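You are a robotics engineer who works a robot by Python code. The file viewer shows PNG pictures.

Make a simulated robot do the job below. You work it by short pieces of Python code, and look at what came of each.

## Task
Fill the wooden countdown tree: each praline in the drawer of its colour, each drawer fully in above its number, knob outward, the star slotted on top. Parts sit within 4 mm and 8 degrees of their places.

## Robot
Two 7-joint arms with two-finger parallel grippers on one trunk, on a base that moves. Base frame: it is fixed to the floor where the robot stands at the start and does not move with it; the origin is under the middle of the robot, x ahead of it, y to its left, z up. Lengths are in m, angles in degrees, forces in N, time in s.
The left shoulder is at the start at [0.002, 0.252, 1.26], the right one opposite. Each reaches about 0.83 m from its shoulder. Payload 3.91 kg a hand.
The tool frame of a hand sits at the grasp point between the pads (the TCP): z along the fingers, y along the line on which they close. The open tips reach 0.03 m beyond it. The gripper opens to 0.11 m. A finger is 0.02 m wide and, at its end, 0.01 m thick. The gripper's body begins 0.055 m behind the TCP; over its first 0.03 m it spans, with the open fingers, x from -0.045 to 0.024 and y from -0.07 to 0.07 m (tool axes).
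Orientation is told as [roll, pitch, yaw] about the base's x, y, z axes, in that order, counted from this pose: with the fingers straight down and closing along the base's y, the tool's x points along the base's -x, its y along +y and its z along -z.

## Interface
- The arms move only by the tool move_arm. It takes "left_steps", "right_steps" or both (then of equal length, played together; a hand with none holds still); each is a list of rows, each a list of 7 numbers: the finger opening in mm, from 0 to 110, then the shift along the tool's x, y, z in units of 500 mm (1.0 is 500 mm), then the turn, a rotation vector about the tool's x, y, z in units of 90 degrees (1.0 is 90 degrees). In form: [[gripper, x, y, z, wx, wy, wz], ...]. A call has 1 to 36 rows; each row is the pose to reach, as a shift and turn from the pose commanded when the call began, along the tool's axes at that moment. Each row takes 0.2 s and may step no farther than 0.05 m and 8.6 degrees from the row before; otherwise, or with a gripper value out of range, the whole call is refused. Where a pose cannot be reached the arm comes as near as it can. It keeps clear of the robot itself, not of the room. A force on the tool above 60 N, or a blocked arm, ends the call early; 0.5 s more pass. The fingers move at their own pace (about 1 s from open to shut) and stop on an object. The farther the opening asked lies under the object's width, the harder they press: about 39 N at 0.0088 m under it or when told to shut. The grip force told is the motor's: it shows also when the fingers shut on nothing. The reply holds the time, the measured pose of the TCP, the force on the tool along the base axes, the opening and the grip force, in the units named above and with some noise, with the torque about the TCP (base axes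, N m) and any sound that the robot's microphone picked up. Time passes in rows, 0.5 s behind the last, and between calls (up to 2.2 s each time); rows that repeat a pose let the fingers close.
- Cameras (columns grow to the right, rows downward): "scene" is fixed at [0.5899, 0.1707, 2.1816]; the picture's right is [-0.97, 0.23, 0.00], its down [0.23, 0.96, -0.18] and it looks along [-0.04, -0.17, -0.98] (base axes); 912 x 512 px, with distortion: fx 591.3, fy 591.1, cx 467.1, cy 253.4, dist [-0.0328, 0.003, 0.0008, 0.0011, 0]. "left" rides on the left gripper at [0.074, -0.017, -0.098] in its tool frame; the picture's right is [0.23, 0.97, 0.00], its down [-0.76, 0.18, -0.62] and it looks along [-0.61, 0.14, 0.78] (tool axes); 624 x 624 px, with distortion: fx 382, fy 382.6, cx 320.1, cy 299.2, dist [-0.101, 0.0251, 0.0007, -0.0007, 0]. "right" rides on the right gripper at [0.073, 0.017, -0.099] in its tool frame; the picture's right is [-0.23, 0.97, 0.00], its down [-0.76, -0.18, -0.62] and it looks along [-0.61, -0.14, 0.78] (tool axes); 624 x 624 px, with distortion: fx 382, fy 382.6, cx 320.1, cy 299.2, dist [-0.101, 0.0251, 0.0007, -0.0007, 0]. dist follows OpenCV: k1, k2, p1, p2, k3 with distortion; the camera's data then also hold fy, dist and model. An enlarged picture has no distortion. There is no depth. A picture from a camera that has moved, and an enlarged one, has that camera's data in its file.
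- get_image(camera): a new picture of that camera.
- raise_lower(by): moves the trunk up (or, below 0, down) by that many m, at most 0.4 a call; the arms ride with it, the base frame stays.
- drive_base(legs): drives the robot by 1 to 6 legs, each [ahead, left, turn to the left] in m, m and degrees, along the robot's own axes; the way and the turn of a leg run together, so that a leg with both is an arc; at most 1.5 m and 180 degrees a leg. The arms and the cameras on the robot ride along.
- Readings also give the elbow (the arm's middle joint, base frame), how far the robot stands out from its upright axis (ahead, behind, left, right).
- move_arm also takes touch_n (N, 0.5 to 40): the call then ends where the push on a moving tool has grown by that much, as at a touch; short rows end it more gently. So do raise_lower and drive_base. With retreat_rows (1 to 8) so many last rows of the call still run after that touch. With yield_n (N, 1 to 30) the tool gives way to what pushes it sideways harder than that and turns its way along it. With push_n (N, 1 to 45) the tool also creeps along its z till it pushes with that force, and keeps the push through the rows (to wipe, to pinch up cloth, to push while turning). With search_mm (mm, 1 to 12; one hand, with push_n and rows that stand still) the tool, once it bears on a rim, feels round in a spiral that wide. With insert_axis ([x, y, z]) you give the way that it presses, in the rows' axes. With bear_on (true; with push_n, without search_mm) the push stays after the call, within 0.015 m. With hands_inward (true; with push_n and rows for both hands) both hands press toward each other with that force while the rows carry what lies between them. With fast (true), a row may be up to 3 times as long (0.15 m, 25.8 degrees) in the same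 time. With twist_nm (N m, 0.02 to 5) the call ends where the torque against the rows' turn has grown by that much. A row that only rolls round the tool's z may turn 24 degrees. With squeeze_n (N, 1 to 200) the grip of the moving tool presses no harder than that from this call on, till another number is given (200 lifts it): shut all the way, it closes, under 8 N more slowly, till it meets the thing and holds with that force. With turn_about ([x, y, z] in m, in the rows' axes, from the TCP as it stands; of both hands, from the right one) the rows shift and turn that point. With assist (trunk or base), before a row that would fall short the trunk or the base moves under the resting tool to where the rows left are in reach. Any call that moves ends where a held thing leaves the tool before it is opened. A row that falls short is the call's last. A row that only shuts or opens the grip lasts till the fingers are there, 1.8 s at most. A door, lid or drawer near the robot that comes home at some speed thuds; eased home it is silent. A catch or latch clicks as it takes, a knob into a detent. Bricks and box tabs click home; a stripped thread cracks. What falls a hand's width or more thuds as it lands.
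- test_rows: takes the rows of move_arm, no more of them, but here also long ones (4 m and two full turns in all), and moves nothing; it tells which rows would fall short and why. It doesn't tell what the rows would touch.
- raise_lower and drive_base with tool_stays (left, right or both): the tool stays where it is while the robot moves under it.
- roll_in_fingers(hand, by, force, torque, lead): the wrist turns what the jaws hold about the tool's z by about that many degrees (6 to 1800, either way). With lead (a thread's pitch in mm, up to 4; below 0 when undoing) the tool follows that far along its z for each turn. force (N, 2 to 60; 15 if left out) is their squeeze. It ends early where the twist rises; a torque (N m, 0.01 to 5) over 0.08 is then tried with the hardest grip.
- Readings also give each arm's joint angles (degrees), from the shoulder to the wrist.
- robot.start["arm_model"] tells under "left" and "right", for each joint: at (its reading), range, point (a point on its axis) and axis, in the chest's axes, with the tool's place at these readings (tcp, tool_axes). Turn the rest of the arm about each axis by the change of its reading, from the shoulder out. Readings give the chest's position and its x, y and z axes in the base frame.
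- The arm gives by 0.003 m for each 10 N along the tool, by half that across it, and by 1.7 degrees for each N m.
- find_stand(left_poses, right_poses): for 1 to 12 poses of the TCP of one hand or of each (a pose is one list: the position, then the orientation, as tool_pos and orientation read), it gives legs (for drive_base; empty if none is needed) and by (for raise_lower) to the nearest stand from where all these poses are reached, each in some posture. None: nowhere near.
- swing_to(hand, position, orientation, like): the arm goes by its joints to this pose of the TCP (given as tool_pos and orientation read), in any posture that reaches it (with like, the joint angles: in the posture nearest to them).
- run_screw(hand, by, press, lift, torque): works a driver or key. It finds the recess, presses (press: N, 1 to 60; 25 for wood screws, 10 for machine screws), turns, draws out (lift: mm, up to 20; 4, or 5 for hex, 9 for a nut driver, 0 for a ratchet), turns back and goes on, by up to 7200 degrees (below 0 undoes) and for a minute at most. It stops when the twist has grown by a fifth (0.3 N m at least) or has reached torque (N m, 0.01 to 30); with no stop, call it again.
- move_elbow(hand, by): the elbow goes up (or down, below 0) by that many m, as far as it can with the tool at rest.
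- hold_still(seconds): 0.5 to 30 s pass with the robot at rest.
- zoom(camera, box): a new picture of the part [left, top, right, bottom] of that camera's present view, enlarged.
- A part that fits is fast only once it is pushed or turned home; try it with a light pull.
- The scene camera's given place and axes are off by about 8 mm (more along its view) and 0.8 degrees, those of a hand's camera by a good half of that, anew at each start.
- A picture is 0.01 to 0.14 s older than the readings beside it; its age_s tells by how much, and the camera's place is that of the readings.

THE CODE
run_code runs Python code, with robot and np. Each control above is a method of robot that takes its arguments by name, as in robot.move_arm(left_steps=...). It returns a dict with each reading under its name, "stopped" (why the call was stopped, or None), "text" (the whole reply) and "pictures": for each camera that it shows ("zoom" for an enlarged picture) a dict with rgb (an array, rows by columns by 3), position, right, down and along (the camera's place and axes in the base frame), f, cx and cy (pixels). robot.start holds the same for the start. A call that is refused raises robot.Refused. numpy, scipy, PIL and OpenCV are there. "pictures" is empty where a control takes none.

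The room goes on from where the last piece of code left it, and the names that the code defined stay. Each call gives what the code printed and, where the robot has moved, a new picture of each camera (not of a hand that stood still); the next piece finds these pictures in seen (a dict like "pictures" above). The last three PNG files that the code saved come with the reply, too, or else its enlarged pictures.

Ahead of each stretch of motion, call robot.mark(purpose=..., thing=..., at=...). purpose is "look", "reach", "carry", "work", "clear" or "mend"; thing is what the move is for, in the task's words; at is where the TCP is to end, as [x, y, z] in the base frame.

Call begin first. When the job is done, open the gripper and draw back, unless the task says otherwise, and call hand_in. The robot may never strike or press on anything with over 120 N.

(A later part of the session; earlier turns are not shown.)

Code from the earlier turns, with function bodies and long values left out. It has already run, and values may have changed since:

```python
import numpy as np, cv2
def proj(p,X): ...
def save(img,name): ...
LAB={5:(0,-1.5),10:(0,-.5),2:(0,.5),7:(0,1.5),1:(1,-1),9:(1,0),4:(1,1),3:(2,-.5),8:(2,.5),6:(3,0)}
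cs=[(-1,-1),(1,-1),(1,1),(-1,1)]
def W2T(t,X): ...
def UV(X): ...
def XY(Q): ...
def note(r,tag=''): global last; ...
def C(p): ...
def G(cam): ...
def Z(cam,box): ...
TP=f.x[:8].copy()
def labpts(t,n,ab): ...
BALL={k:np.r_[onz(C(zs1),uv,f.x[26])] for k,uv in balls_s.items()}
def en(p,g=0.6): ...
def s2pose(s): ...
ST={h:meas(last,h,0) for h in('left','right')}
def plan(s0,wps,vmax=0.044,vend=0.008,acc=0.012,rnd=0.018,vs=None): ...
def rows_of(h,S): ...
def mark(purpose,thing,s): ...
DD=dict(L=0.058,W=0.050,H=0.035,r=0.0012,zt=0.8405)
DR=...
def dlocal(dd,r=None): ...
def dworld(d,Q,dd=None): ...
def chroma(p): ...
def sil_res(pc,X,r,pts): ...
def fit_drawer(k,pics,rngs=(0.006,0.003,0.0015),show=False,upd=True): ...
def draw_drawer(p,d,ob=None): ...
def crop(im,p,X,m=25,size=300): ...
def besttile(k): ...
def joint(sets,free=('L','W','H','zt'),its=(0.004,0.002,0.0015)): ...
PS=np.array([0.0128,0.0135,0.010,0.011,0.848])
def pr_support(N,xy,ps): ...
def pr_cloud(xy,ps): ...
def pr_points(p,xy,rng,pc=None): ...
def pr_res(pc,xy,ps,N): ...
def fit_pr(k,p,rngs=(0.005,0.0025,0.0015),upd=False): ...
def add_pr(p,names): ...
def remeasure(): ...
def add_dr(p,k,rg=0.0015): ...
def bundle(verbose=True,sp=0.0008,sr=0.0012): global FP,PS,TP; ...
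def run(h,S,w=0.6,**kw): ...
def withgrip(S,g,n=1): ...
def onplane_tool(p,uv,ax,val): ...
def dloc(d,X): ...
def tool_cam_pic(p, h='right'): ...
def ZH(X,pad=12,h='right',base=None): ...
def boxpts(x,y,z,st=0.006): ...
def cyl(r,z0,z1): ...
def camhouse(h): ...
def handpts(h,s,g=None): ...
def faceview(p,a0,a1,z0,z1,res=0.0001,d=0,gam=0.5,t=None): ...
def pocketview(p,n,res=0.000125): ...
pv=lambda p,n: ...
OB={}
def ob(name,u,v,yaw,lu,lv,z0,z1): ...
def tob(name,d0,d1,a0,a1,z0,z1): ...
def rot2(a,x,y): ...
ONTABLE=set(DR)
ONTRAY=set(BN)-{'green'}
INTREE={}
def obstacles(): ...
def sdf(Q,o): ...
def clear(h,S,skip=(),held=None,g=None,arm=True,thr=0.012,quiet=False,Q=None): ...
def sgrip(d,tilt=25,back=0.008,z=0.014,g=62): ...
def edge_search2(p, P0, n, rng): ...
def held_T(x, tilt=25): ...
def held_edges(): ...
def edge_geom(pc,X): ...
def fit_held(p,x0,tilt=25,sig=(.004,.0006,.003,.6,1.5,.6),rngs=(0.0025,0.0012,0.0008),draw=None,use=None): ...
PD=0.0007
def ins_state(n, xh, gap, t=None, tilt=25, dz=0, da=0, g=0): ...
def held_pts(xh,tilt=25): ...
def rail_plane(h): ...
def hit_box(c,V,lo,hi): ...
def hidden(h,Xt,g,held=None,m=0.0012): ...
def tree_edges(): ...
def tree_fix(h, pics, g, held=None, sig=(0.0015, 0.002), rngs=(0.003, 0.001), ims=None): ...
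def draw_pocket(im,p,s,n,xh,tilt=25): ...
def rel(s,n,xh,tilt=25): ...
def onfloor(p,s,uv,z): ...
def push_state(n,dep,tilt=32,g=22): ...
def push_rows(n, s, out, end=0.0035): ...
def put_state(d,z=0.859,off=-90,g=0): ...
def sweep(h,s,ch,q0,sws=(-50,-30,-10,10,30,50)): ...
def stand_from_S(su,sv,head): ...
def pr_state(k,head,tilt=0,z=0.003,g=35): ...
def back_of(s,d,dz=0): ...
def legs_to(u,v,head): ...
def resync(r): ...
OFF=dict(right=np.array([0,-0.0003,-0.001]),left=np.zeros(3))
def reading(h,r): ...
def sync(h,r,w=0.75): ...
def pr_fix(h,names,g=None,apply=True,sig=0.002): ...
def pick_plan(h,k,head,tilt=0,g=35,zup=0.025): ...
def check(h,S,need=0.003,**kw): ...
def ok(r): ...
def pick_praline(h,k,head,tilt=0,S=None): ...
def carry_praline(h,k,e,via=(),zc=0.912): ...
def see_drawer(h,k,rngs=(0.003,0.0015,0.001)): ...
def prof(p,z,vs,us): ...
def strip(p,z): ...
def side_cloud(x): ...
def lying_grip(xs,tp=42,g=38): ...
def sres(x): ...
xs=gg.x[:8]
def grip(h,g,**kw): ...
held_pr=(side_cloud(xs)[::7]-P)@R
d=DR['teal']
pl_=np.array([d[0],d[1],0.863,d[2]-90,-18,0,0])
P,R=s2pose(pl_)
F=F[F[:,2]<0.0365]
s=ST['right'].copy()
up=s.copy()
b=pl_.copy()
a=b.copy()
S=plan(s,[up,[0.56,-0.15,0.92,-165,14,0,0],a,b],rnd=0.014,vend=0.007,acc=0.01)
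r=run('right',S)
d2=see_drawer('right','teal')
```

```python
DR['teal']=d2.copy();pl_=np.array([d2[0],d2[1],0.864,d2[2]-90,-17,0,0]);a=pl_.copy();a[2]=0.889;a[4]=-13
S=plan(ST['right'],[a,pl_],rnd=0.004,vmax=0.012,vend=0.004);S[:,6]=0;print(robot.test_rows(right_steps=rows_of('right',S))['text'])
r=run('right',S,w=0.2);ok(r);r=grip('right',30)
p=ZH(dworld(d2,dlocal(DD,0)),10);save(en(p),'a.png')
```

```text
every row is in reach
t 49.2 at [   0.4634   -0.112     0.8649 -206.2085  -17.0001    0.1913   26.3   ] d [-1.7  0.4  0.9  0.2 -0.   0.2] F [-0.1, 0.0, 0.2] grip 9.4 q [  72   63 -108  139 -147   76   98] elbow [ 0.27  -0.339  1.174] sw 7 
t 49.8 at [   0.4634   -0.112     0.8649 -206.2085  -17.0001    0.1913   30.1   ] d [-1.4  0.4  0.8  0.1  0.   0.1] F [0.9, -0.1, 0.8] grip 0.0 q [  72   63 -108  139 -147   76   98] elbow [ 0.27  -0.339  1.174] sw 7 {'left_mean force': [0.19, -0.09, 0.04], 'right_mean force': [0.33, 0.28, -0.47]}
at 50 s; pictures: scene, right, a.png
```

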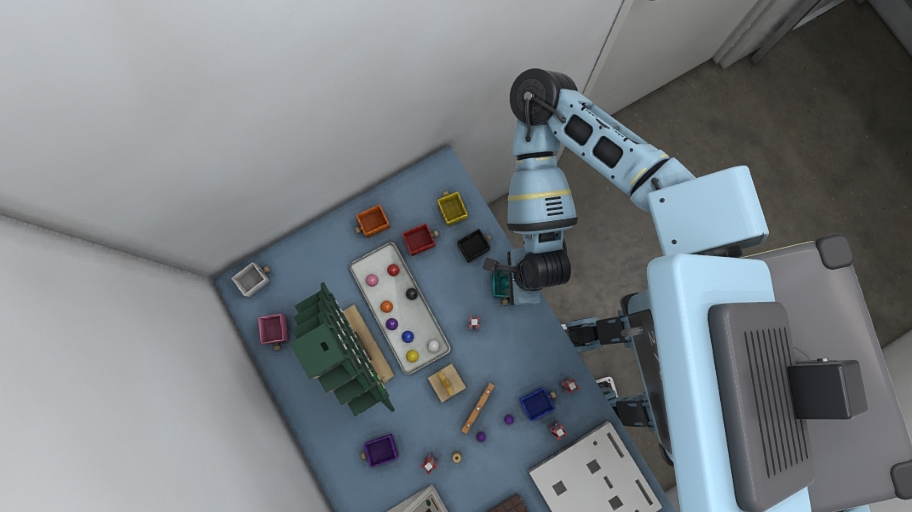

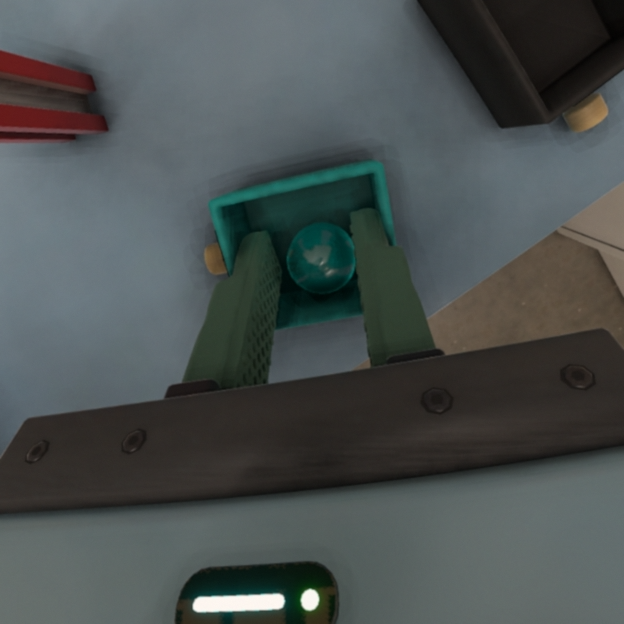

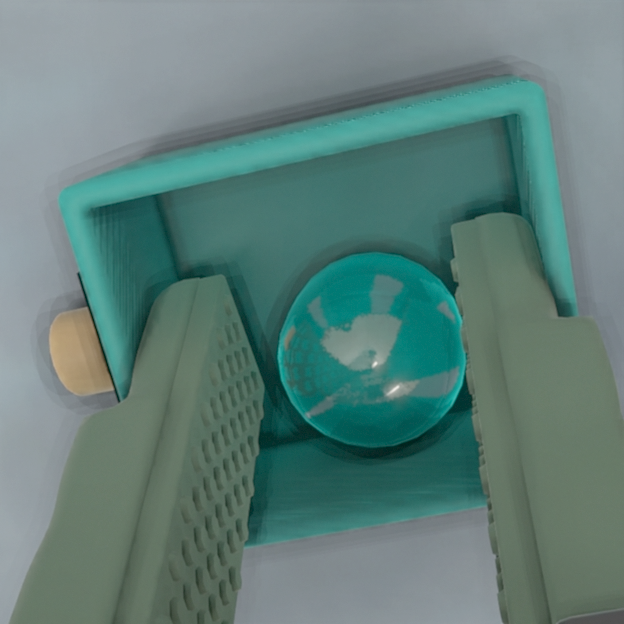

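```python
d=see_drawer('right','teal');DR['teal']=d.copy()
def to_grip(h,k,e,up_tilt=None,zup=0.904,via=()):
    s=ST[h].copy();up=s.copy();up[2]=zup
    if up_tilt is not None:up[4]=up_tilt
    pre=e.copy();pre[2]=0.902;pre[:2]+=rot2(e[3],-0.008,0)
    S=plan(s,[up,*via,pre,e],rnd=0.010,vend=0.005,vs=[0.017]+[0.044]*(1+len(via))+[0.018]);S[:,6]=e[6]
    i0=int(np.argmax(S[:,2]>0.897))+3;S[:i0,6]=s[6]
    m=clear(h,S[i0-3:]);t=robot.test_rows(**{h+'_steps':rows_of(h,S)})['text'];print(len(S),i0,t)
    assert m>0.003 and 'every row' in t
    mark('reach',k+' drawer',e);r=run(h,S);ok(r)
def take(h,k):
    r=grip(h,0,squeeze_n=22);ok(r);assert 0.0475<r[h+'_grip_width']<0.051;ONTABLE.discard(k)
def see_held(h,x0,tilt,**kw):
    t,R=held_T(x0,tilt);P,Rt=s2pose(ST[h]);p=ZH(P+(t+dlocal(DD,0)@R.T)@Rt.T,16,h);x,im=fit_held(p,x0,tilt,**kw);return x,im
e=sgrip(d,23,z=0.019);to_grip('right','teal',e,up_tilt=-7);take('right','teal')
TILT=23;xh,im=see_held('right',[0.008,0,0.019,0,0,0],TILT);save(im,'a.png')
```

```text
teal [   0.465    -0.1126 -117.0345] n 64 med|r| 0.14
  shift [-0.  -0.2 -0.7]
rows 17 pred q [  87.   38. -116.  122. -111.   90.   10.] elbow [ 0.41  -0.278  1.198] min v,z -0.346 1.198 err 0.0
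clear: [('fing-Dteal', 6.0, 15), ('body-cane3', 8.0, 16)]
19 5 every row is in reach
t 54.1 at [   0.4731   -0.0911    0.8676 -116.8108   23.1       0.092    61.9   ] d [-1.4  2.9  0.5  0.2  0.1  0.1] F [-0.8, -0.9, -0.6] grip 0.0 q [  87   37 -117  122 -111   90   11] elbow [ 0.414 -0.277  1.2  ] sw 12 
t 55.2 at [   0.4732   -0.0911    0.8676 -116.8108   23.1       0.092    49.6   ] d [-0.2  1.5  0.4  0.1  0.   0. ] F [-0.1, -0.4, 0.6] grip 18.8 q [  87   37 -117  122 -111   90   11] elbow [ 0.414 -0.277  1.2  ] sw 12 {'left_mean force': [0.0, -0.04, -0.07], 'right_mean force': [-0.2, 0.02, -0.23]}
held [ 5.51  0.09 18.03 -0.31  0.67  1.34] edges [(22, -0.02, 0.03), (14, 0.05, 0.02), (14, 0.06, 0.2), (14, 0.01, 0.03), (8, -0.07, 0.04), (8, -0.05, 0.05)]
at 55 s; pictures: scene, right, a.png
```

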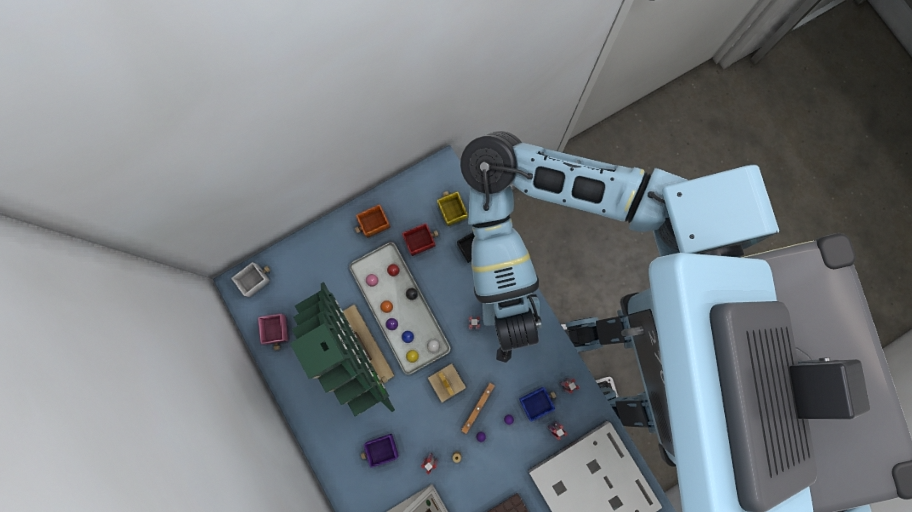

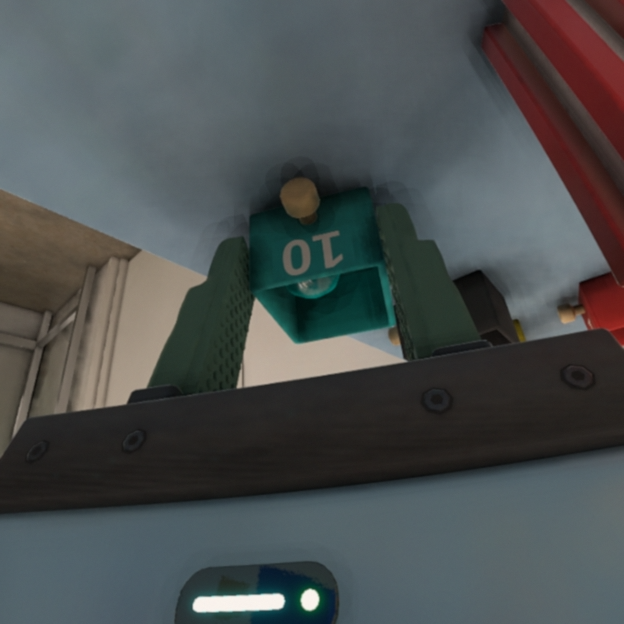

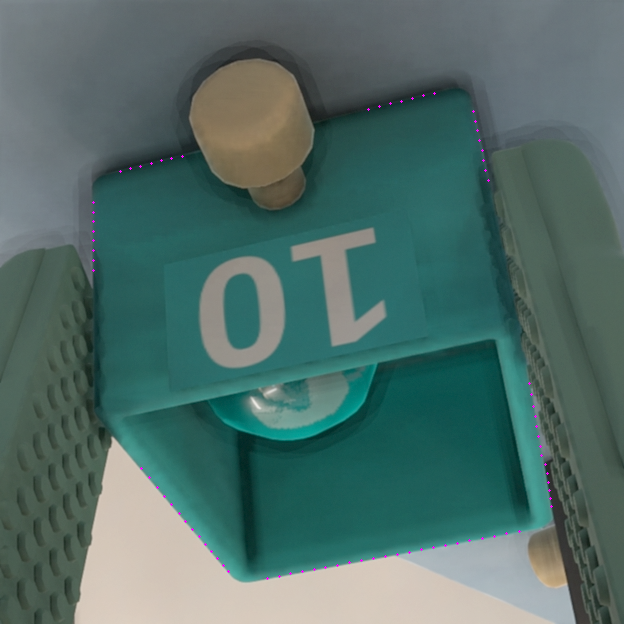

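```python
def carry_drawer(h,k,n,xh,tilt,via=(),lift=0.06,gap=0.010,upd=(0,0)):
    s=ST[h].copy();e=ins_state(n,xh,gap,tilt=tilt);up=s.copy();up[2]+=lift;up[:2]+=upd;mid=ins_state(n,xh,0.05,tilt=tilt);mid[2]+=0.003
    S=plan(s,[up,*via,mid,e],rnd=0.025,vend=0.006,acc=0.008);S[:,6]=0
    check(h,S,0.004,held=held_pts(xh,tilt),g=49.3,skip=('table',));mark('carry',k+' drawer',ins_state(n,xh,-0.036,tilt=tilt));r=run(h,S);ok(r)
HS=(.004,.0008,.003,.8,1.5,1.5)
def align(h,n,xh,tilt):
    xh,im=see_held(h,xh,tilt,sig=HS);base=G(h);P,R=s2pose(ST[h]);pics=[]
    for box in([0,150,230,430],[200,250,430,440],[400,130,624,400],[0,0,300,260],[300,0,624,260]):
        cnt=0
        for m in LAB:
            X=labpts(TP,m,cs);uv=proj(C(tool_cam_pic(base,h)),X);vis=~hidden(h,(X-P)@R,49.3,held_T(xh,tilt))
            cnt+=(vis&(uv[:,0]>box[0])&(uv[:,0]<box[2])&(uv[:,1]>box[1])&(uv[:,1]<box[3])).sum()
        if cnt:pics.append(tool_cam_pic(Z(h,box),h))
    ims=[en(p) for p in pics];sfix=tree_fix(h,pics,49.3,held_T(xh,tilt),ims=ims,sig=(0.002,0.0025),rngs=(0.004,0.002,0.001))
    for i,p in zip(ims,pics):draw_pocket(i,p,sfix,n,xh,tilt)
    print('rear end rel. pocket (depth,left,up; roll,pitch,yaw)',rel(sfix,n,xh,tilt),'vs reading',((sfix-reading(h,last))[:3]*1000).round(1))
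    save(np.hstack([cv2.resize(i,(480,480),interpolation=cv2.INTER_AREA) for i in (ims+[im])[-4:]]),'a.png');return xh,sfix
xh,im=see_held('right',xh,TILT,sig=HS)
carry_drawer('right','teal',10,xh,TILT,lift=0.075)
xh,sfix=align('right',10,xh,TILT)
```

```text
held [ 5.57  0.06 17.97 -0.2   0.7   1.53] edges [(22, -0.02, 0.03), (14, 0.08, 0.06), (14, 0.02, 0.16), (14, 0.0, 0.02), (8, -0.09, 0.03), (8, -0.05, 0.05)]
rows 21 pred q [ 106.   43. -120.   95. -102.   47. -138.] elbow [ 0.387 -0.301  1.291] min v,z -0.319 1.208 err 0.0
clear: [('held-wing01', 9.3, 20), ('held-wing02', 9.3, 20), ('held-wing03', 9.3, 20), ('held-row0', 9.3, 20), ('held-row1', 9.3, 20), ('held-wing00', 9.7, 20), ('held-wing10', 10.0, 20)]
t 59.8 at [ 0.7304 -0.1787  0.9675 -0.5892 23.7005  0.3663 49.6   ] d [-0.6 -1.   0.8  0.   0.   0.2] F [-0.1, -0.1, -0.2] grip 19.3 q [ 106   44 -119   95 -102   47 -138] elbow [ 0.388 -0.302  1.287] sw 21 
held [ 6.41  0.19 17.4  -0.33  0.62  1.43] edges [(22, -0.01, 0.07), (14, 0.09, 0.04), (14, 0.05, 0.09), (14, 0.01, 0.05), (8, -0.24, 0.02), (8, -0.06, 0.06)]
tree fix mm [ 0.02 -0.05 -0.22] deg [ 0.09 -0.1   0.15] sd [0.12 0.07 0.11] labels [1, 2, 4, 7, 9] n 170 med|r| 0.025 worst edge 0.1
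rear end rel. pocket (depth,left,up; roll,pitch,yaw) [-10.82  -0.18   1.23   0.04  -0.22   0.1 ] vs reading [ 0.1  0.  -1.6]
at 60 s; pictures: scene, right, a.png
```

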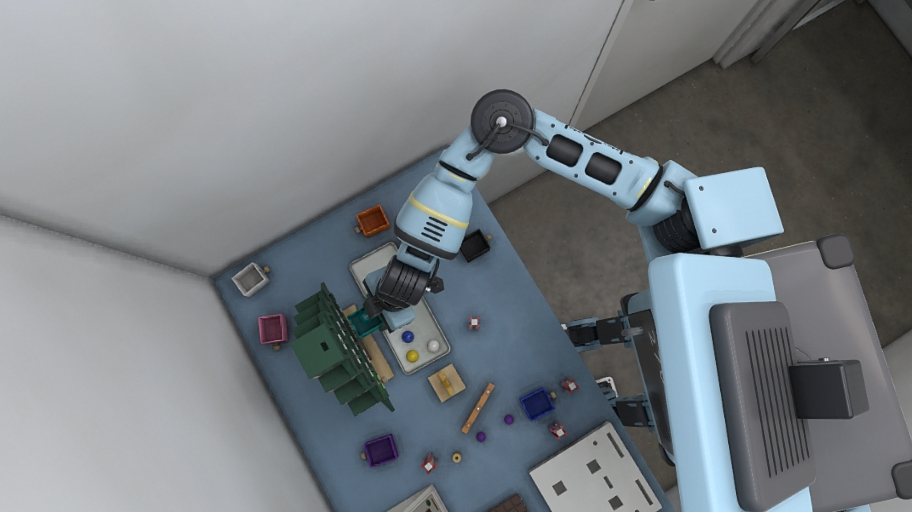

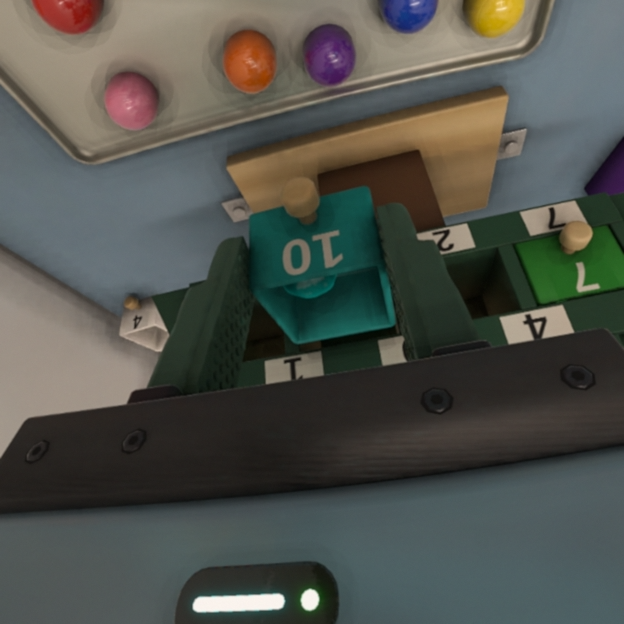

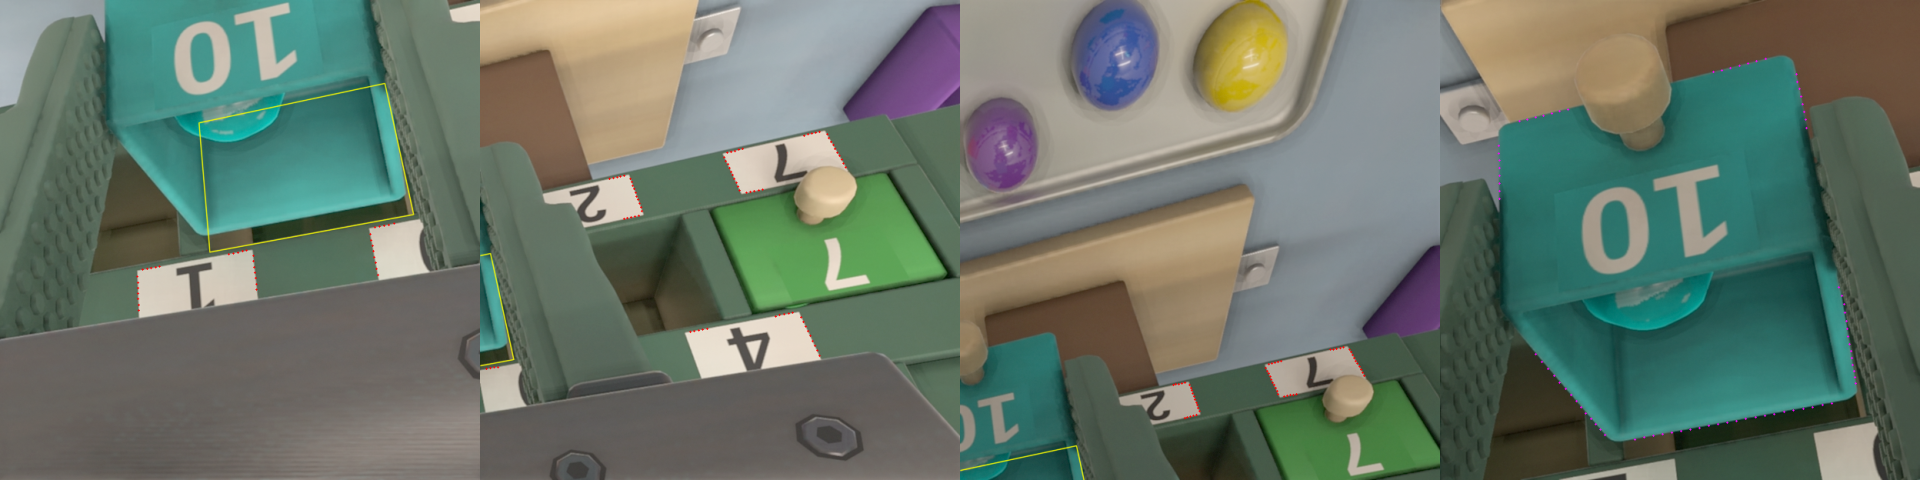

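```python
def insert(h,k,n,xh,tilt,sfix,dz=0.0004,depth=None):
    ST[h]=sfix.copy();depth=depth or min(0.038,DD['L']-xh[0]-0.0089-0.0042)
    S=plan(ST[h],[ins_state(n,xh,0.004,tilt=tilt,dz=dz),ins_state(n,xh,-depth,tilt=tilt,dz=dz)],rnd=0.002,vmax=0.005,vend=0.004);S[:,6]=0
    m=clear(h,S[-1:],g=56,arm=False);assert m>0.0015;t=robot.test_rows(**{h+'_steps':rows_of(h,S)})['text'];assert 'every row' in t,t
    r=run(h,S,w=0,touch_n=6);ok(r);return depth
def push_home(h,k,n,depth,tilt=32):
    out=DD['L']-depth;a=ST[h].copy();a[6]=56;mark('work',k+' drawer',push_state(n,0,tilt))
    B=plan(a,[push_state(n,PD-out-0.005,tilt,g=56)],vmax=0.012,vend=0.008);r=run(h,np.vstack([a,B]),w=0);ok(r)
    c=B[-1].copy();c[6]=22
    deps=np.r_[np.linspace(PD-out-0.005,-0.003,int(np.ceil((out+0.0013)/0.005))+1)[1:],np.linspace(-0.003,0.0025,5)[1:]]
    S=np.vstack([c]+[push_state(n,d_,tilt) for d_ in deps])
    r=note(robot.move_arm(**{h+'_steps':rows_of(h,S)},touch_n=5),h);ST[h]=S[-1].copy();sync(h,r,0.8);INTREE[k]=n
    pics=[tool_cam_pic(Z(h,b),h) for b in([0,150,260,430],[200,130,430,380],[380,100,624,380],[0,0,300,260],[300,0,624,260])]
    sf=tree_fix(h,pics,22.3,None,sig=(0.003,0.004),rngs=(0.004,0.002,0.001));P,R=s2pose(sf);ST[h]=sf.copy();ST[h][6]=22
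    print('t',r['time_s'],r['stopped'],'F',r[h+'_ft_force'],'corner depth',(W2T(TP,P+R@[-0.0097,0,0.03])[0,0]*1000).round(2));save(en(pics[1]),'a.png')
dep=insert('right','teal',10,xh,TILT,sfix);push_home('right','teal',10,dep)
```

```text
clear: [('fing-wing02', 2.7, 0), ('fing-row0', 2.7, 0), ('body-wing21', 3.9, 0), ('body-row2', 3.9, 0), ('body-row1', 3.9, 0), ('fing-wing03', 4.2, 0), ('body-wing20', 4.7, 0), ('body-wing22', 8.3, 0), ('fing-row1', 8.5, 0), ('fing-wing10', 9.6, 0), ('fing-wing01', 10.8, 0), ('body-wing23', 11.6, 0)]
t 62.2 at [ 0.7812 -0.1772  0.9672 -0.4289 23.8003  0.2745 49.6   ] d [ 1.4 -0.1  0.6  0.1  0.2 -0.1] F [-1.7, 1.4, 0.6] grip 19.2 q [ 103   37 -116   82  -95   47 -146] elbow [ 0.423 -0.275  1.278] sw 21 
t 63.9 at [ 0.7604 -0.1781  0.9624  0.6031 32.1     0.0847 56.3   ] d [ 0.2 -0.9  1.3 -0.3  0.1  0.1] F [-0.4, 0.3, 0.1] grip 0.0 q [ 104   43 -120   94 -112   39 -133] elbow [ 0.391 -0.3    1.28 ] sw 22 
tree fix mm [-1.05 -0.08 -1.11] deg [-0.05  0.2  -0.01] sd [0.04 0.03 0.03] labels [1, 2, 4, 5, 7, 9, 10] n 394 med|r| 0.047 worst edge 0.14
t 67.6 None F [-4.7, -1.3, -0.3] corner depth -0.03
at 68 s; pictures: scene, right, a.png
```

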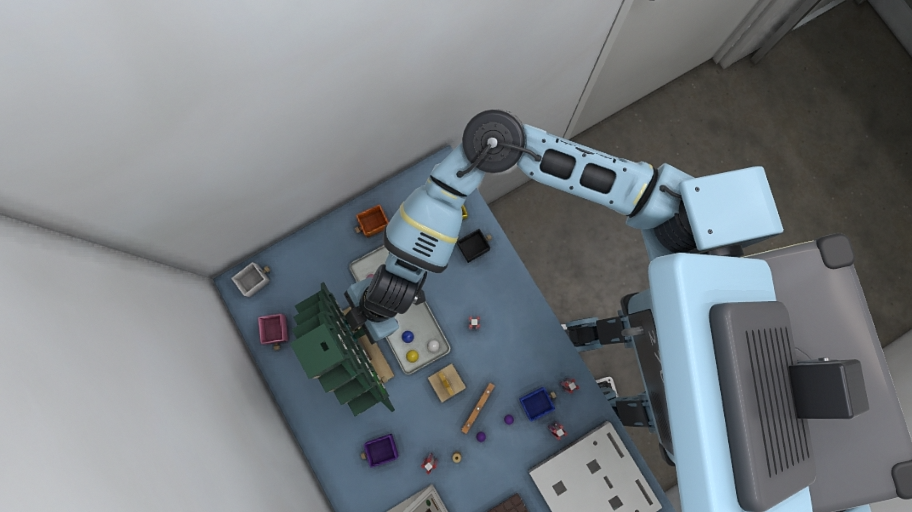

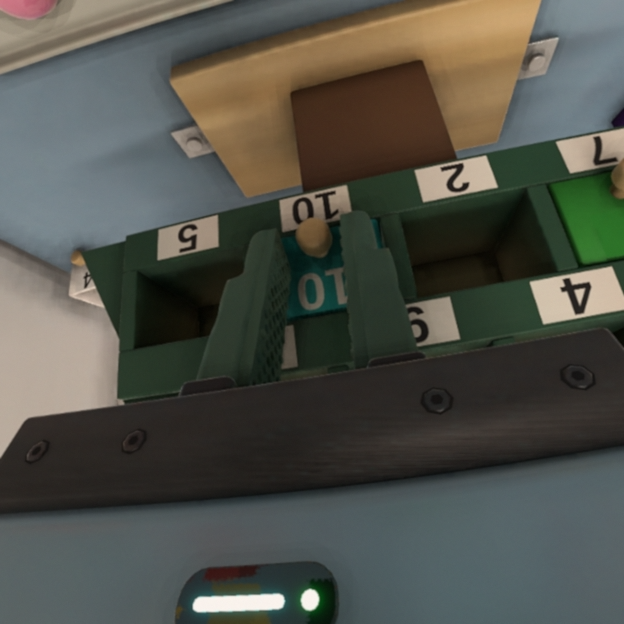

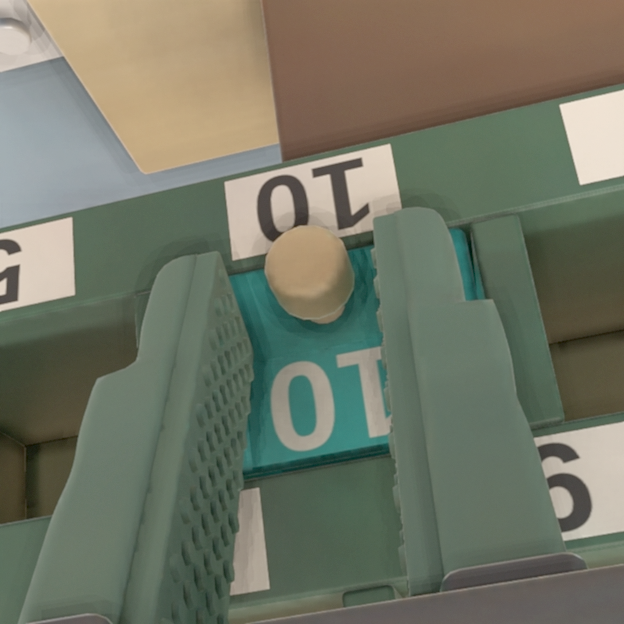

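```python
def unload(h):
    F=UV(np.array(last[h+'_ft_force']));ST[h][0]+=-F[0]*0.0005 if not last['stopped'] else -F[0]*0.0002
def hover_praline(h,k,head,tilt=0,via=(),z=0.896,g=36,from_tree=True):
    e=pr_state(k,head,tilt,0.0025,g);a=e.copy();a[2]=z;a[:2]+=rot2(head,-(z-e[2])*np.tan(np.radians(tilt)),0);s=ST[h].copy()
    S=plan(s,([back_of(s,0.04,0.002)] if from_tree else [])+[*via,a],rnd=0.02,vend=0.008);S[:,6]=g
    check(h,S,0.003);clear(h,e,arm=False);mark('reach',k+' praline',e);r=run(h,S);ok(r)
def pick_praline(h,k,head,tilt=0,g=36,others=None):
    pr_fix(h,[k]+[o for o in ONTRAY if o not in(k,'white') and np.linalg.norm(BALL[o]-BALL[k])<0.11] if k!='white' else [o for o in ONTRAY if o!=k]+[k])
    e=pr_state(k,head,tilt,0.0025,g);a=e.copy();a[2]=0.881;a[:2]+=rot2(head,-(0.881-e[2])*np.tan(np.radians(tilt)),0)
    S=plan(ST[h],[a,e],rnd=0.005,vmax=0.012,vend=0.004);S[:,6]=g;check(h,S,0.002);r=run(h,S,w=0.2);ok(r)
    r=grip(h,0,squeeze_n=10);ok(r);assert 0.0245<r[h+'_grip_width']<0.028,r[h+'_grip_width'];ONTRAY.discard(k)
def put_praline(h,k,d2,off=-90,tilt=0,z=0.859):
    DR[k]=d2.copy();e=put_state(d2,z,off);e[4]=tilt;a=e.copy();a[2]=0.887
    S=plan(ST[h],[a,e],rnd=0.004,vmax=0.012,vend=0.004);S[:,6]=0;t=robot.test_rows(**{h+'_steps':rows_of(h,S)})['text'];assert 'every row' in t,t
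    r=run(h,S,w=0.2);ok(r);r=grip(h,30)
PS[:4]=[0.013,0.0129,0.009,0.0117]
unload('right');hover_praline('right','black',0)
pr_fix('right',['black','red','orange','purple','pink','blue'],apply=False)
print(fit_pr('black',ZH(pr_cloud(BALL['black'][:2],PS)[::5],14))[0]-BALL['black'][:2]);save(np.zeros((8,8,3),np.uint8),'a.png')
```

```text
rows 7 pred q [ 102.   40. -124.   88.  -84.   60. -152.] elbow [ 0.403 -0.292  1.269] min v,z -0.305 1.269 err 0.0
clear: [('fing-TKteal', 9.9, 0)]
clear: [('fing-rimF', 4.1, 0), ('fing-Pblack', 4.9, 0), ('fing-table', 7.3, 0)]
t 69.6 at [ 0.6526 -0.1937  0.8974 -0.0503  0.1    -0.2    36.5   ] d [-0.   0.2  1.4 -0.1  0.1 -0.2] F [-0.2, 0.1, 0.2] grip 0.2 q [ 102   41 -123   88  -85   60 -152] elbow [ 0.4   -0.291  1.266] sw 26 
praline fix [ 0.4  0.9 -0.8] ['black', 'red', 'orange', 'blue'] vs reading [ 0.1  0.6 -2.1]
[ 0.0003 -0.0017]
at 70 s; pictures: scene, right, a.png
```

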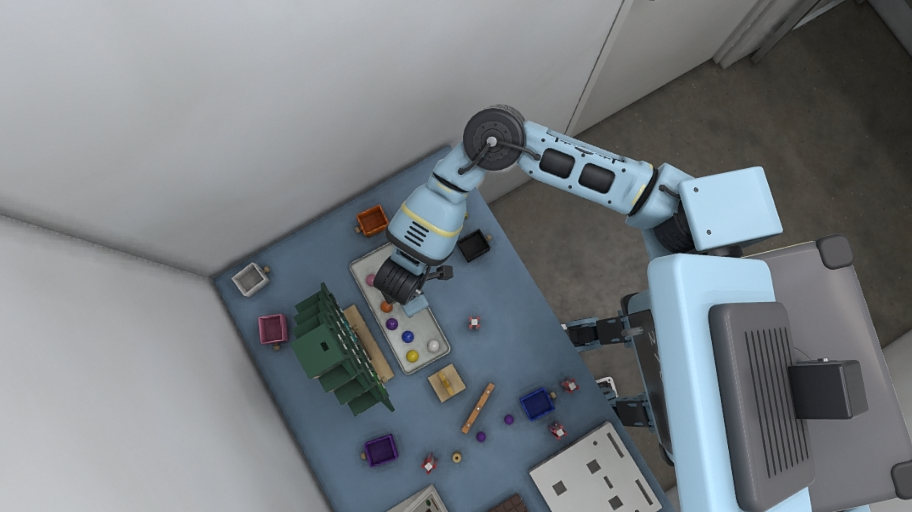

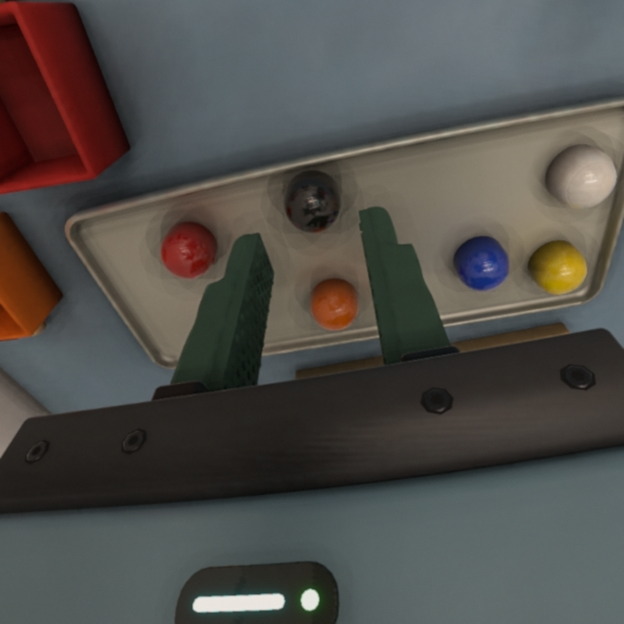

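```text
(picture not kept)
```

```python
OFF['right']=np.array([0,-0.0001,-0.0017])
zs7=Z('scene',[340,230,480,380])
for k in('purple','blue','yellow'):
    b=BALL[k].copy();o=fit_pr(k,zs7,upd=True);print(k,((UV(BALL[k])-UV(b))*1000).round(1),round(o[2],2))
BALL['black'][:2]+=[0.0002,-0.0006]
pick_praline('right','black',0)
e=put_state(DR['black']);carry_praline('right','black',e,zc=0.908)
d2=see_drawer('right','black')
```

```text
purple [ 0.1 -0.   0. ] 0.2
blue [0.8 0.2 0. ] 0.25
yellow [1. 0. 0.] 0.23
praline fix [ 0.8  0.7 -0.9] ['black', 'orange', 'red', 'blue'] vs reading [ 0.5  0.4 -2.1]
rows 4 pred q [  97.   39. -124.   84.  -86.   56. -153.] elbow [ 0.411 -0.286  1.245] min v,z -0.291 1.245 err 0.0
clear: [('fing-rimF', 4.1, 3), ('fing-Pblack', 4.9, 2), ('fing-table', 7.3, 3)]
t 70.9 at [ 0.6519 -0.1962  0.8564 -0.0503  0.1    -0.2    36.5   ] d [-0.7 -1.7  1.  -0.1  0.1 -0.2] F [-0.7, -0.1, 0.1] grip 0.0 q [  97   39 -124   84  -86   56 -153] elbow [ 0.407 -0.287  1.244] sw 27 
t 72.0 at [ 0.6517 -0.196   0.8562 -0.0503  0.1    -0.2    26.3   ] d [-0.9 -1.2  0.8 -0.   0.1 -0.2] F [-0.1, 0.0, -0.3] grip 6.2 q [  97   39 -124   84  -86   56 -153] elbow [ 0.407 -0.287  1.244] sw 27 {'left_mean force': [0.03, -0.15, -0.11], 'right_mean force': [-0.02, -0.13, -0.21]}
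rows 16 pred q [ 108.   69. -132.  121. -103.   61.  -53.] elbow [ 0.252 -0.355  1.269] min v,z -0.356 1.252 err 0.0
clear: [('held-Dblack', 6.7, 15), ('fing-Dblack', 9.7, 15), ('held-rimF', 10.0, 0)]
t 75.6 at [  0.4825  -0.2207   0.894  -89.35    -0.      -0.1     26.3   ] d [ 1.5 -1.7  0.   0.2 -0.  -0.1] F [0.2, 0.9, 0.6] grip 6.6 q [ 100   71 -122  120 -104   64  -55] elbow [ 0.242 -0.357  1.254] sw 18 
black [ 0.4815 -0.2196  0.5762] n 71 med|r| 0.11
  shift [ 0.5 -0.5  0.1]
at 76 s; pictures: scene, right, a.png
```

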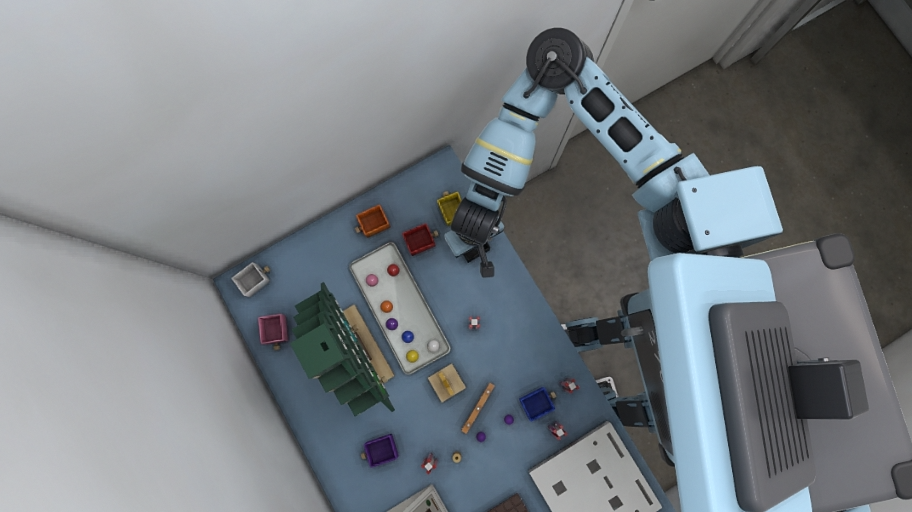

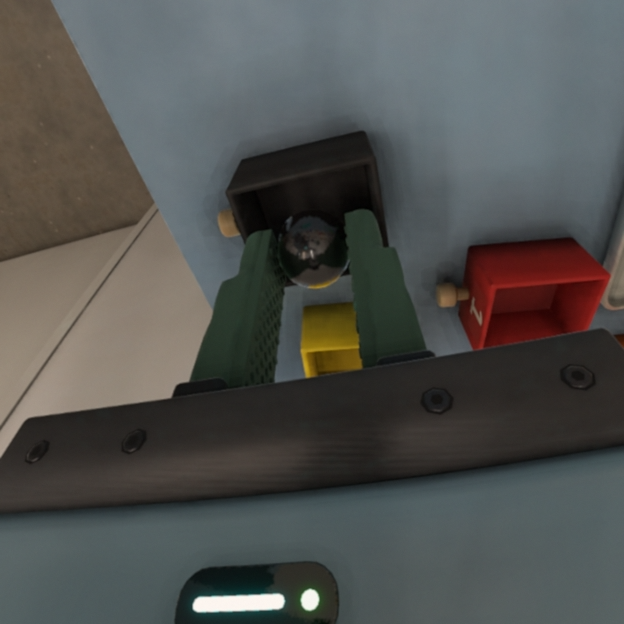

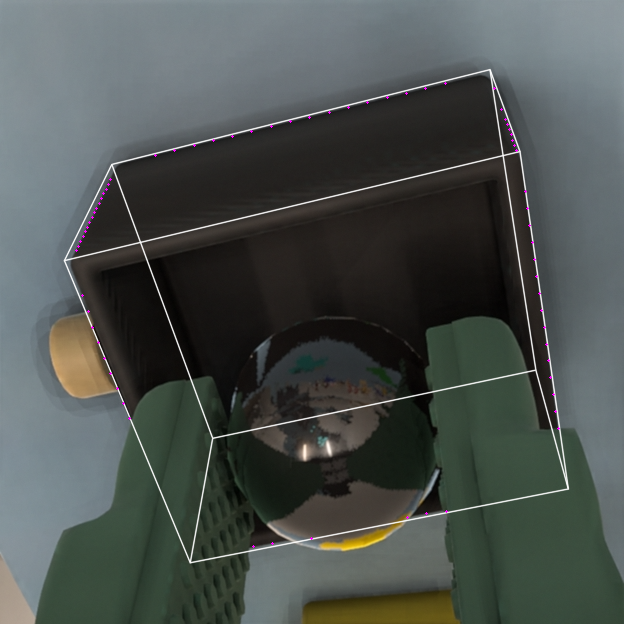

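```python
put_praline('right','black',d2)
d=see_drawer('right','black',(0.002,0.001));DR['black']=d.copy()
TILT=25;e=sgrip(d,TILT,back=0.0085);to_grip('right','black',e);take('right','black')
xh,im=see_held('right',[0.008,0,0.014,0,0,0],TILT,sig=HS);save(im,'a.png')
```

```text
t 76.8 at [  0.4816  -0.2175   0.861  -89.35    -0.      -0.1     26.3   ] d [ 0.1  2.1  2.   0.1 -0.  -0.1] F [0.0, 0.4, -0.8] grip 7.2 q [  96   68 -123  117 -108   60  -53] elbow [ 0.257 -0.351  1.239] sw 21 
t 77.4 at [  0.4817  -0.2175   0.8611 -89.35    -0.      -0.1     30.1   ] d [ 0.2  1.8  2.   0.1  0.  -0.1] F [0.2, 0.8, -0.2] grip 0.1 q [  96   68 -123  117 -108   60  -53] elbow [ 0.257 -0.351  1.239] sw 21 {'left_mean force': [-0.19, 0.01, 0.26], 'right_mean force': [0.28, 0.14, 0.43]}
black [ 0.4817 -0.2206  1.1952] n 65 med|r| 0.24
  shift [ 0.3 -1.   0.6]
rows 17 pred q [  99.   85. -136.  130. -146.   39. -128.] elbow [ 0.155 -0.355  1.241] min v,z -0.359 1.241 err 0.0
clear: [('fing-Dblack', 6.0, 15), ('fing-table', 9.8, 16)]
19 5 every row is in reach
t 81.7 at [ 0.4596 -0.2201  0.8655  1.2076 25.1    -0.0906 62.1   ] d [-1.7  1.   3.4  0.   0.1 -0.1] F [-0.6, 0.7, -0.2] grip 0.1 q [  91   86 -128  130 -145   40 -129] elbow [ 0.151 -0.354  1.234] sw 24 
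t 82.7 at [ 0.4595 -0.2202  0.8655  1.1077 25.     -0.0906 49.2   ] d [-0.9  0.3  2.7 -0.1 -0.  -0. ] F [-0.1, -0.4, 0.1] grip 18.9 q [  91   86 -128  130 -145   40 -129] elbow [ 0.151 -0.354  1.234] sw 24 {'left_mean force': [-0.09, -0.3, 0.17], 'right_mean force': [-0.03, -0.04, -0.13]}
held [ 6.92  0.13 14.39 -0.04  0.48 -0.5 ] edges [(22, -0.02, 0.01), (12, 0.16, 0.13), (14, 0.03, 0.06), (14, 0.0, 0.03), (8, -0.09, 0.03), (7, -0.13, 0.29)]
at 83 s; pictures: scene, right, a.png
```

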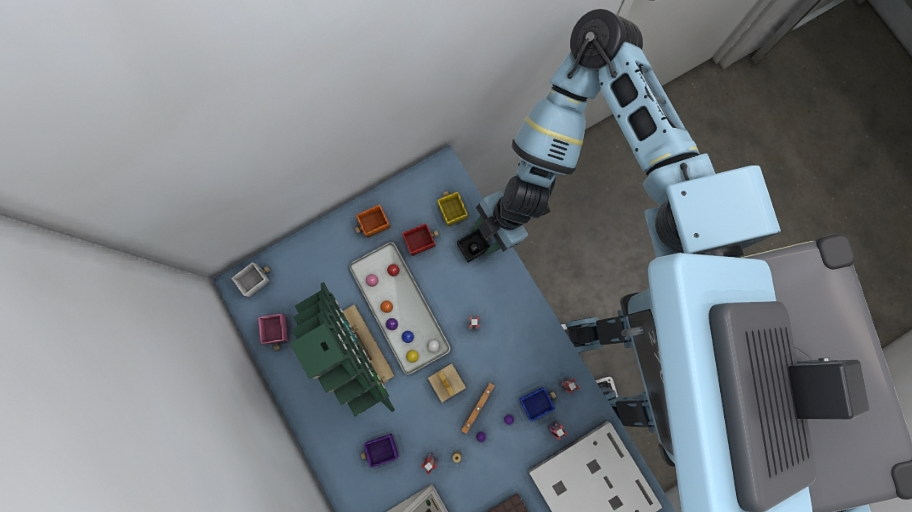

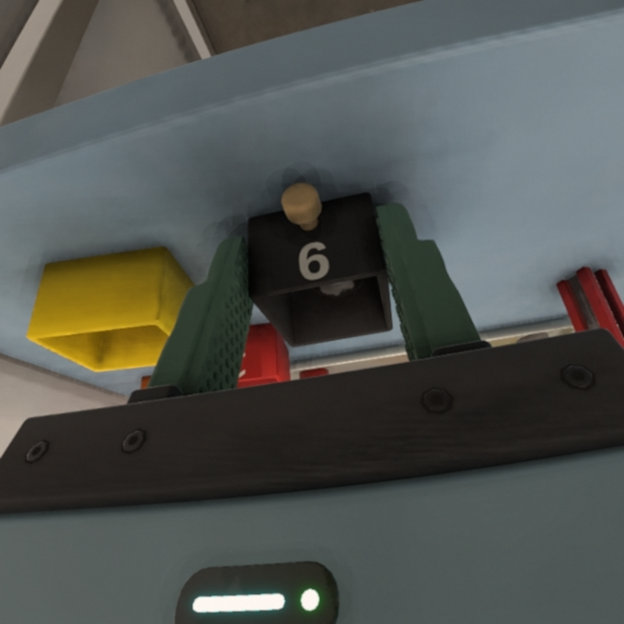

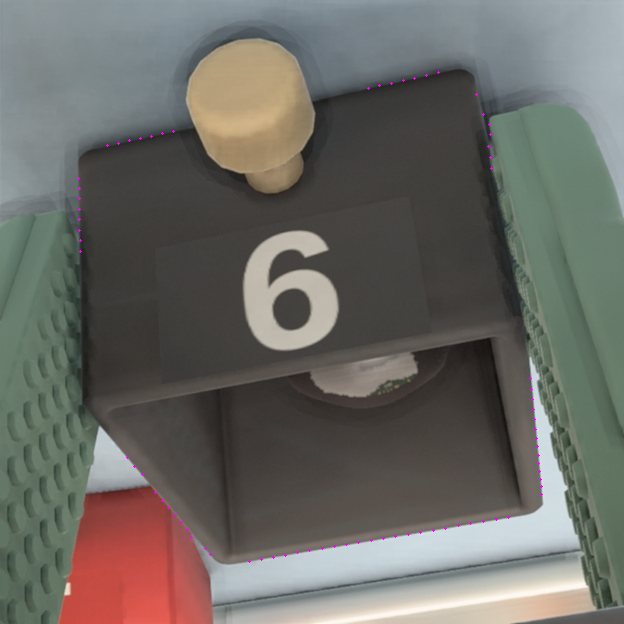

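```python
carry_drawer('right','black',9,xh,TILT,lift=0.05,upd=(0.012,0))
xh,sfix=align('right',9,xh,TILT)
```

```text
rows 12 pred q [ 106.   45. -110.  101. -103.   56. -137.] elbow [ 0.38  -0.306  1.292] min v,z -0.359 1.24 err 0.0
clear: [('held-row1', 9.3, 11), ('held-wing11', 9.3, 11), ('held-wing12', 9.3, 11), ('held-wing13', 9.3, 11), ('held-row2', 9.3, 11), ('held-row0', 9.3, 11), ('held-wing10', 9.7, 11), ('held-wing20', 10.0, 11)]
t 86.1 at [ 0.7322 -0.1508  1.0219  1.15   25.6     0.     49.2   ] d [ 0.4 -2.6  1.6 -0.3  0.1 -0. ] F [-0.3, -0.7, -0.2] grip 19.3 q [ 102   46 -104  101 -105   59 -138] elbow [ 0.375 -0.309  1.278] sw 10 
held [ 7.62  0.44 13.72 -0.3   0.75 -0.86] edges [(22, -0.0, 0.04), (14, 0.03, 0.13), (11, 0.05, 0.22), (14, 0.02, 0.04), (8, -0.03, 0.06), (7, -0.28, 0.26)]
tree fix mm [-0.98 -0.5   0.63] deg [ 0.03 -0.04 -0.07] sd [0.08 0.06 0.05] labels [2, 3, 4, 5, 7, 8, 10] n 296 med|r| 0.028 worst edge 0.12
rear end rel. pocket (depth,left,up; roll,pitch,yaw) [-11.67  -1.73   1.13  -0.22   0.18  -0.56] vs reading [-1.   0.1 -1. ]
at 86 s; pictures: scene, right, a.png
```

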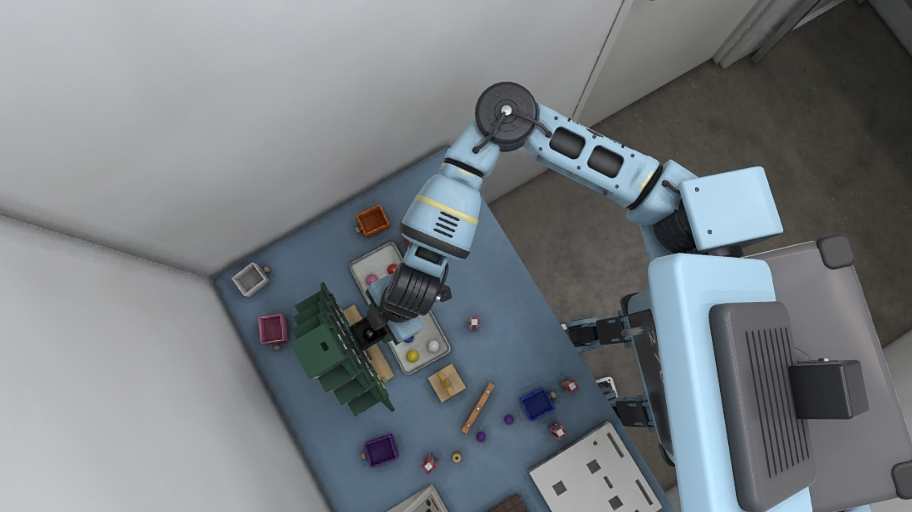

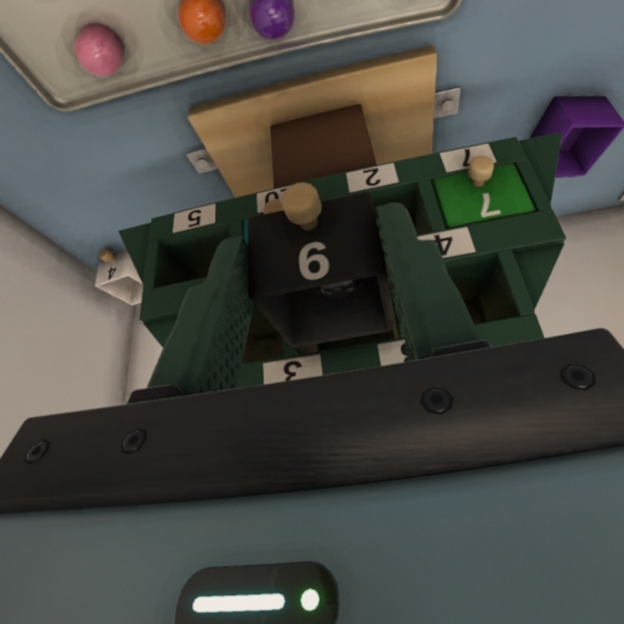

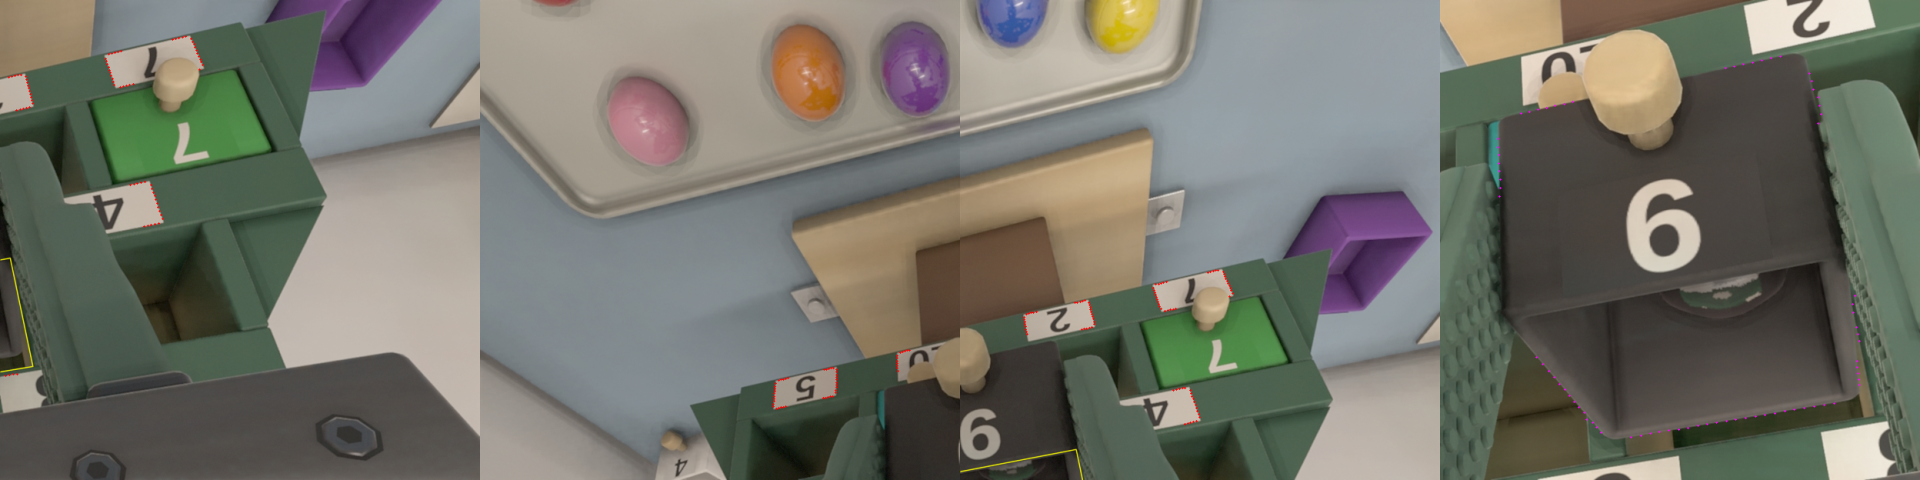

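```python
xh=np.array([0.0075,0.0002,0.0138,-0.15,0.65,-0.6]);print(rel(sfix,9,xh,TILT))
dep=insert('right','black',9,xh,TILT,sfix,dz=0.0003);push_home('right','black',9,dep)
```

```text
[-11.56  -1.76   1.14  -0.08   0.08  -0.3 ]
clear: [('fing-wing12', 3.0, 0), ('fing-row1', 3.0, 0), ('fing-wing13', 6.2, 0), ('fing-wing11', 7.4, 0), ('body-wing30', 8.0, 0), ('body-row2', 8.0, 0), ('body-wing31', 8.1, 0), ('body-row3', 8.3, 0), ('fing-row2', 10.7, 0), ('fing-wing20', 12.0, 0)]
t 88.5 at [ 0.7823 -0.1475  1.0209  1.4364 25.6001  0.1804 49.2   ] d [ 2.6  0.   0.9 -0.1 -0.1  0. ] F [-0.6, -2.1, 0.3] grip 18.7 q [ 101   39 -104   88 -101   57 -144] elbow [ 0.414 -0.281  1.274] sw 11 
t 90.0 at [ 0.7599 -0.1472  1.0197  1.35   32.      0.     56.5   ] d [0.8 0.4 1.4 0.4 0.  0. ] F [-0.7, -0.6, -1.2] grip 0.1 q [ 101   45 -105   99 -112   53 -135] elbow [ 0.388 -0.302  1.271] sw 10 
tree fix mm [-0.34 -0.7   0.42] deg [-0.06  0.19  0.13] sd [0.05 0.03 0.02] labels [1, 2, 3, 4, 5, 7, 8, 9, 10] n 474 med|r| 0.04 worst edge 0.15
t 94.1 stopped in row 10 (right hand): the force on the tool changed by as much as was asked; the commanded pose now lies on the row's line, as far along as the tool got F [-2.5, -1.1, 0.1] corner depth -0.13
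at 94 s; pictures: scene, right, a.png
```

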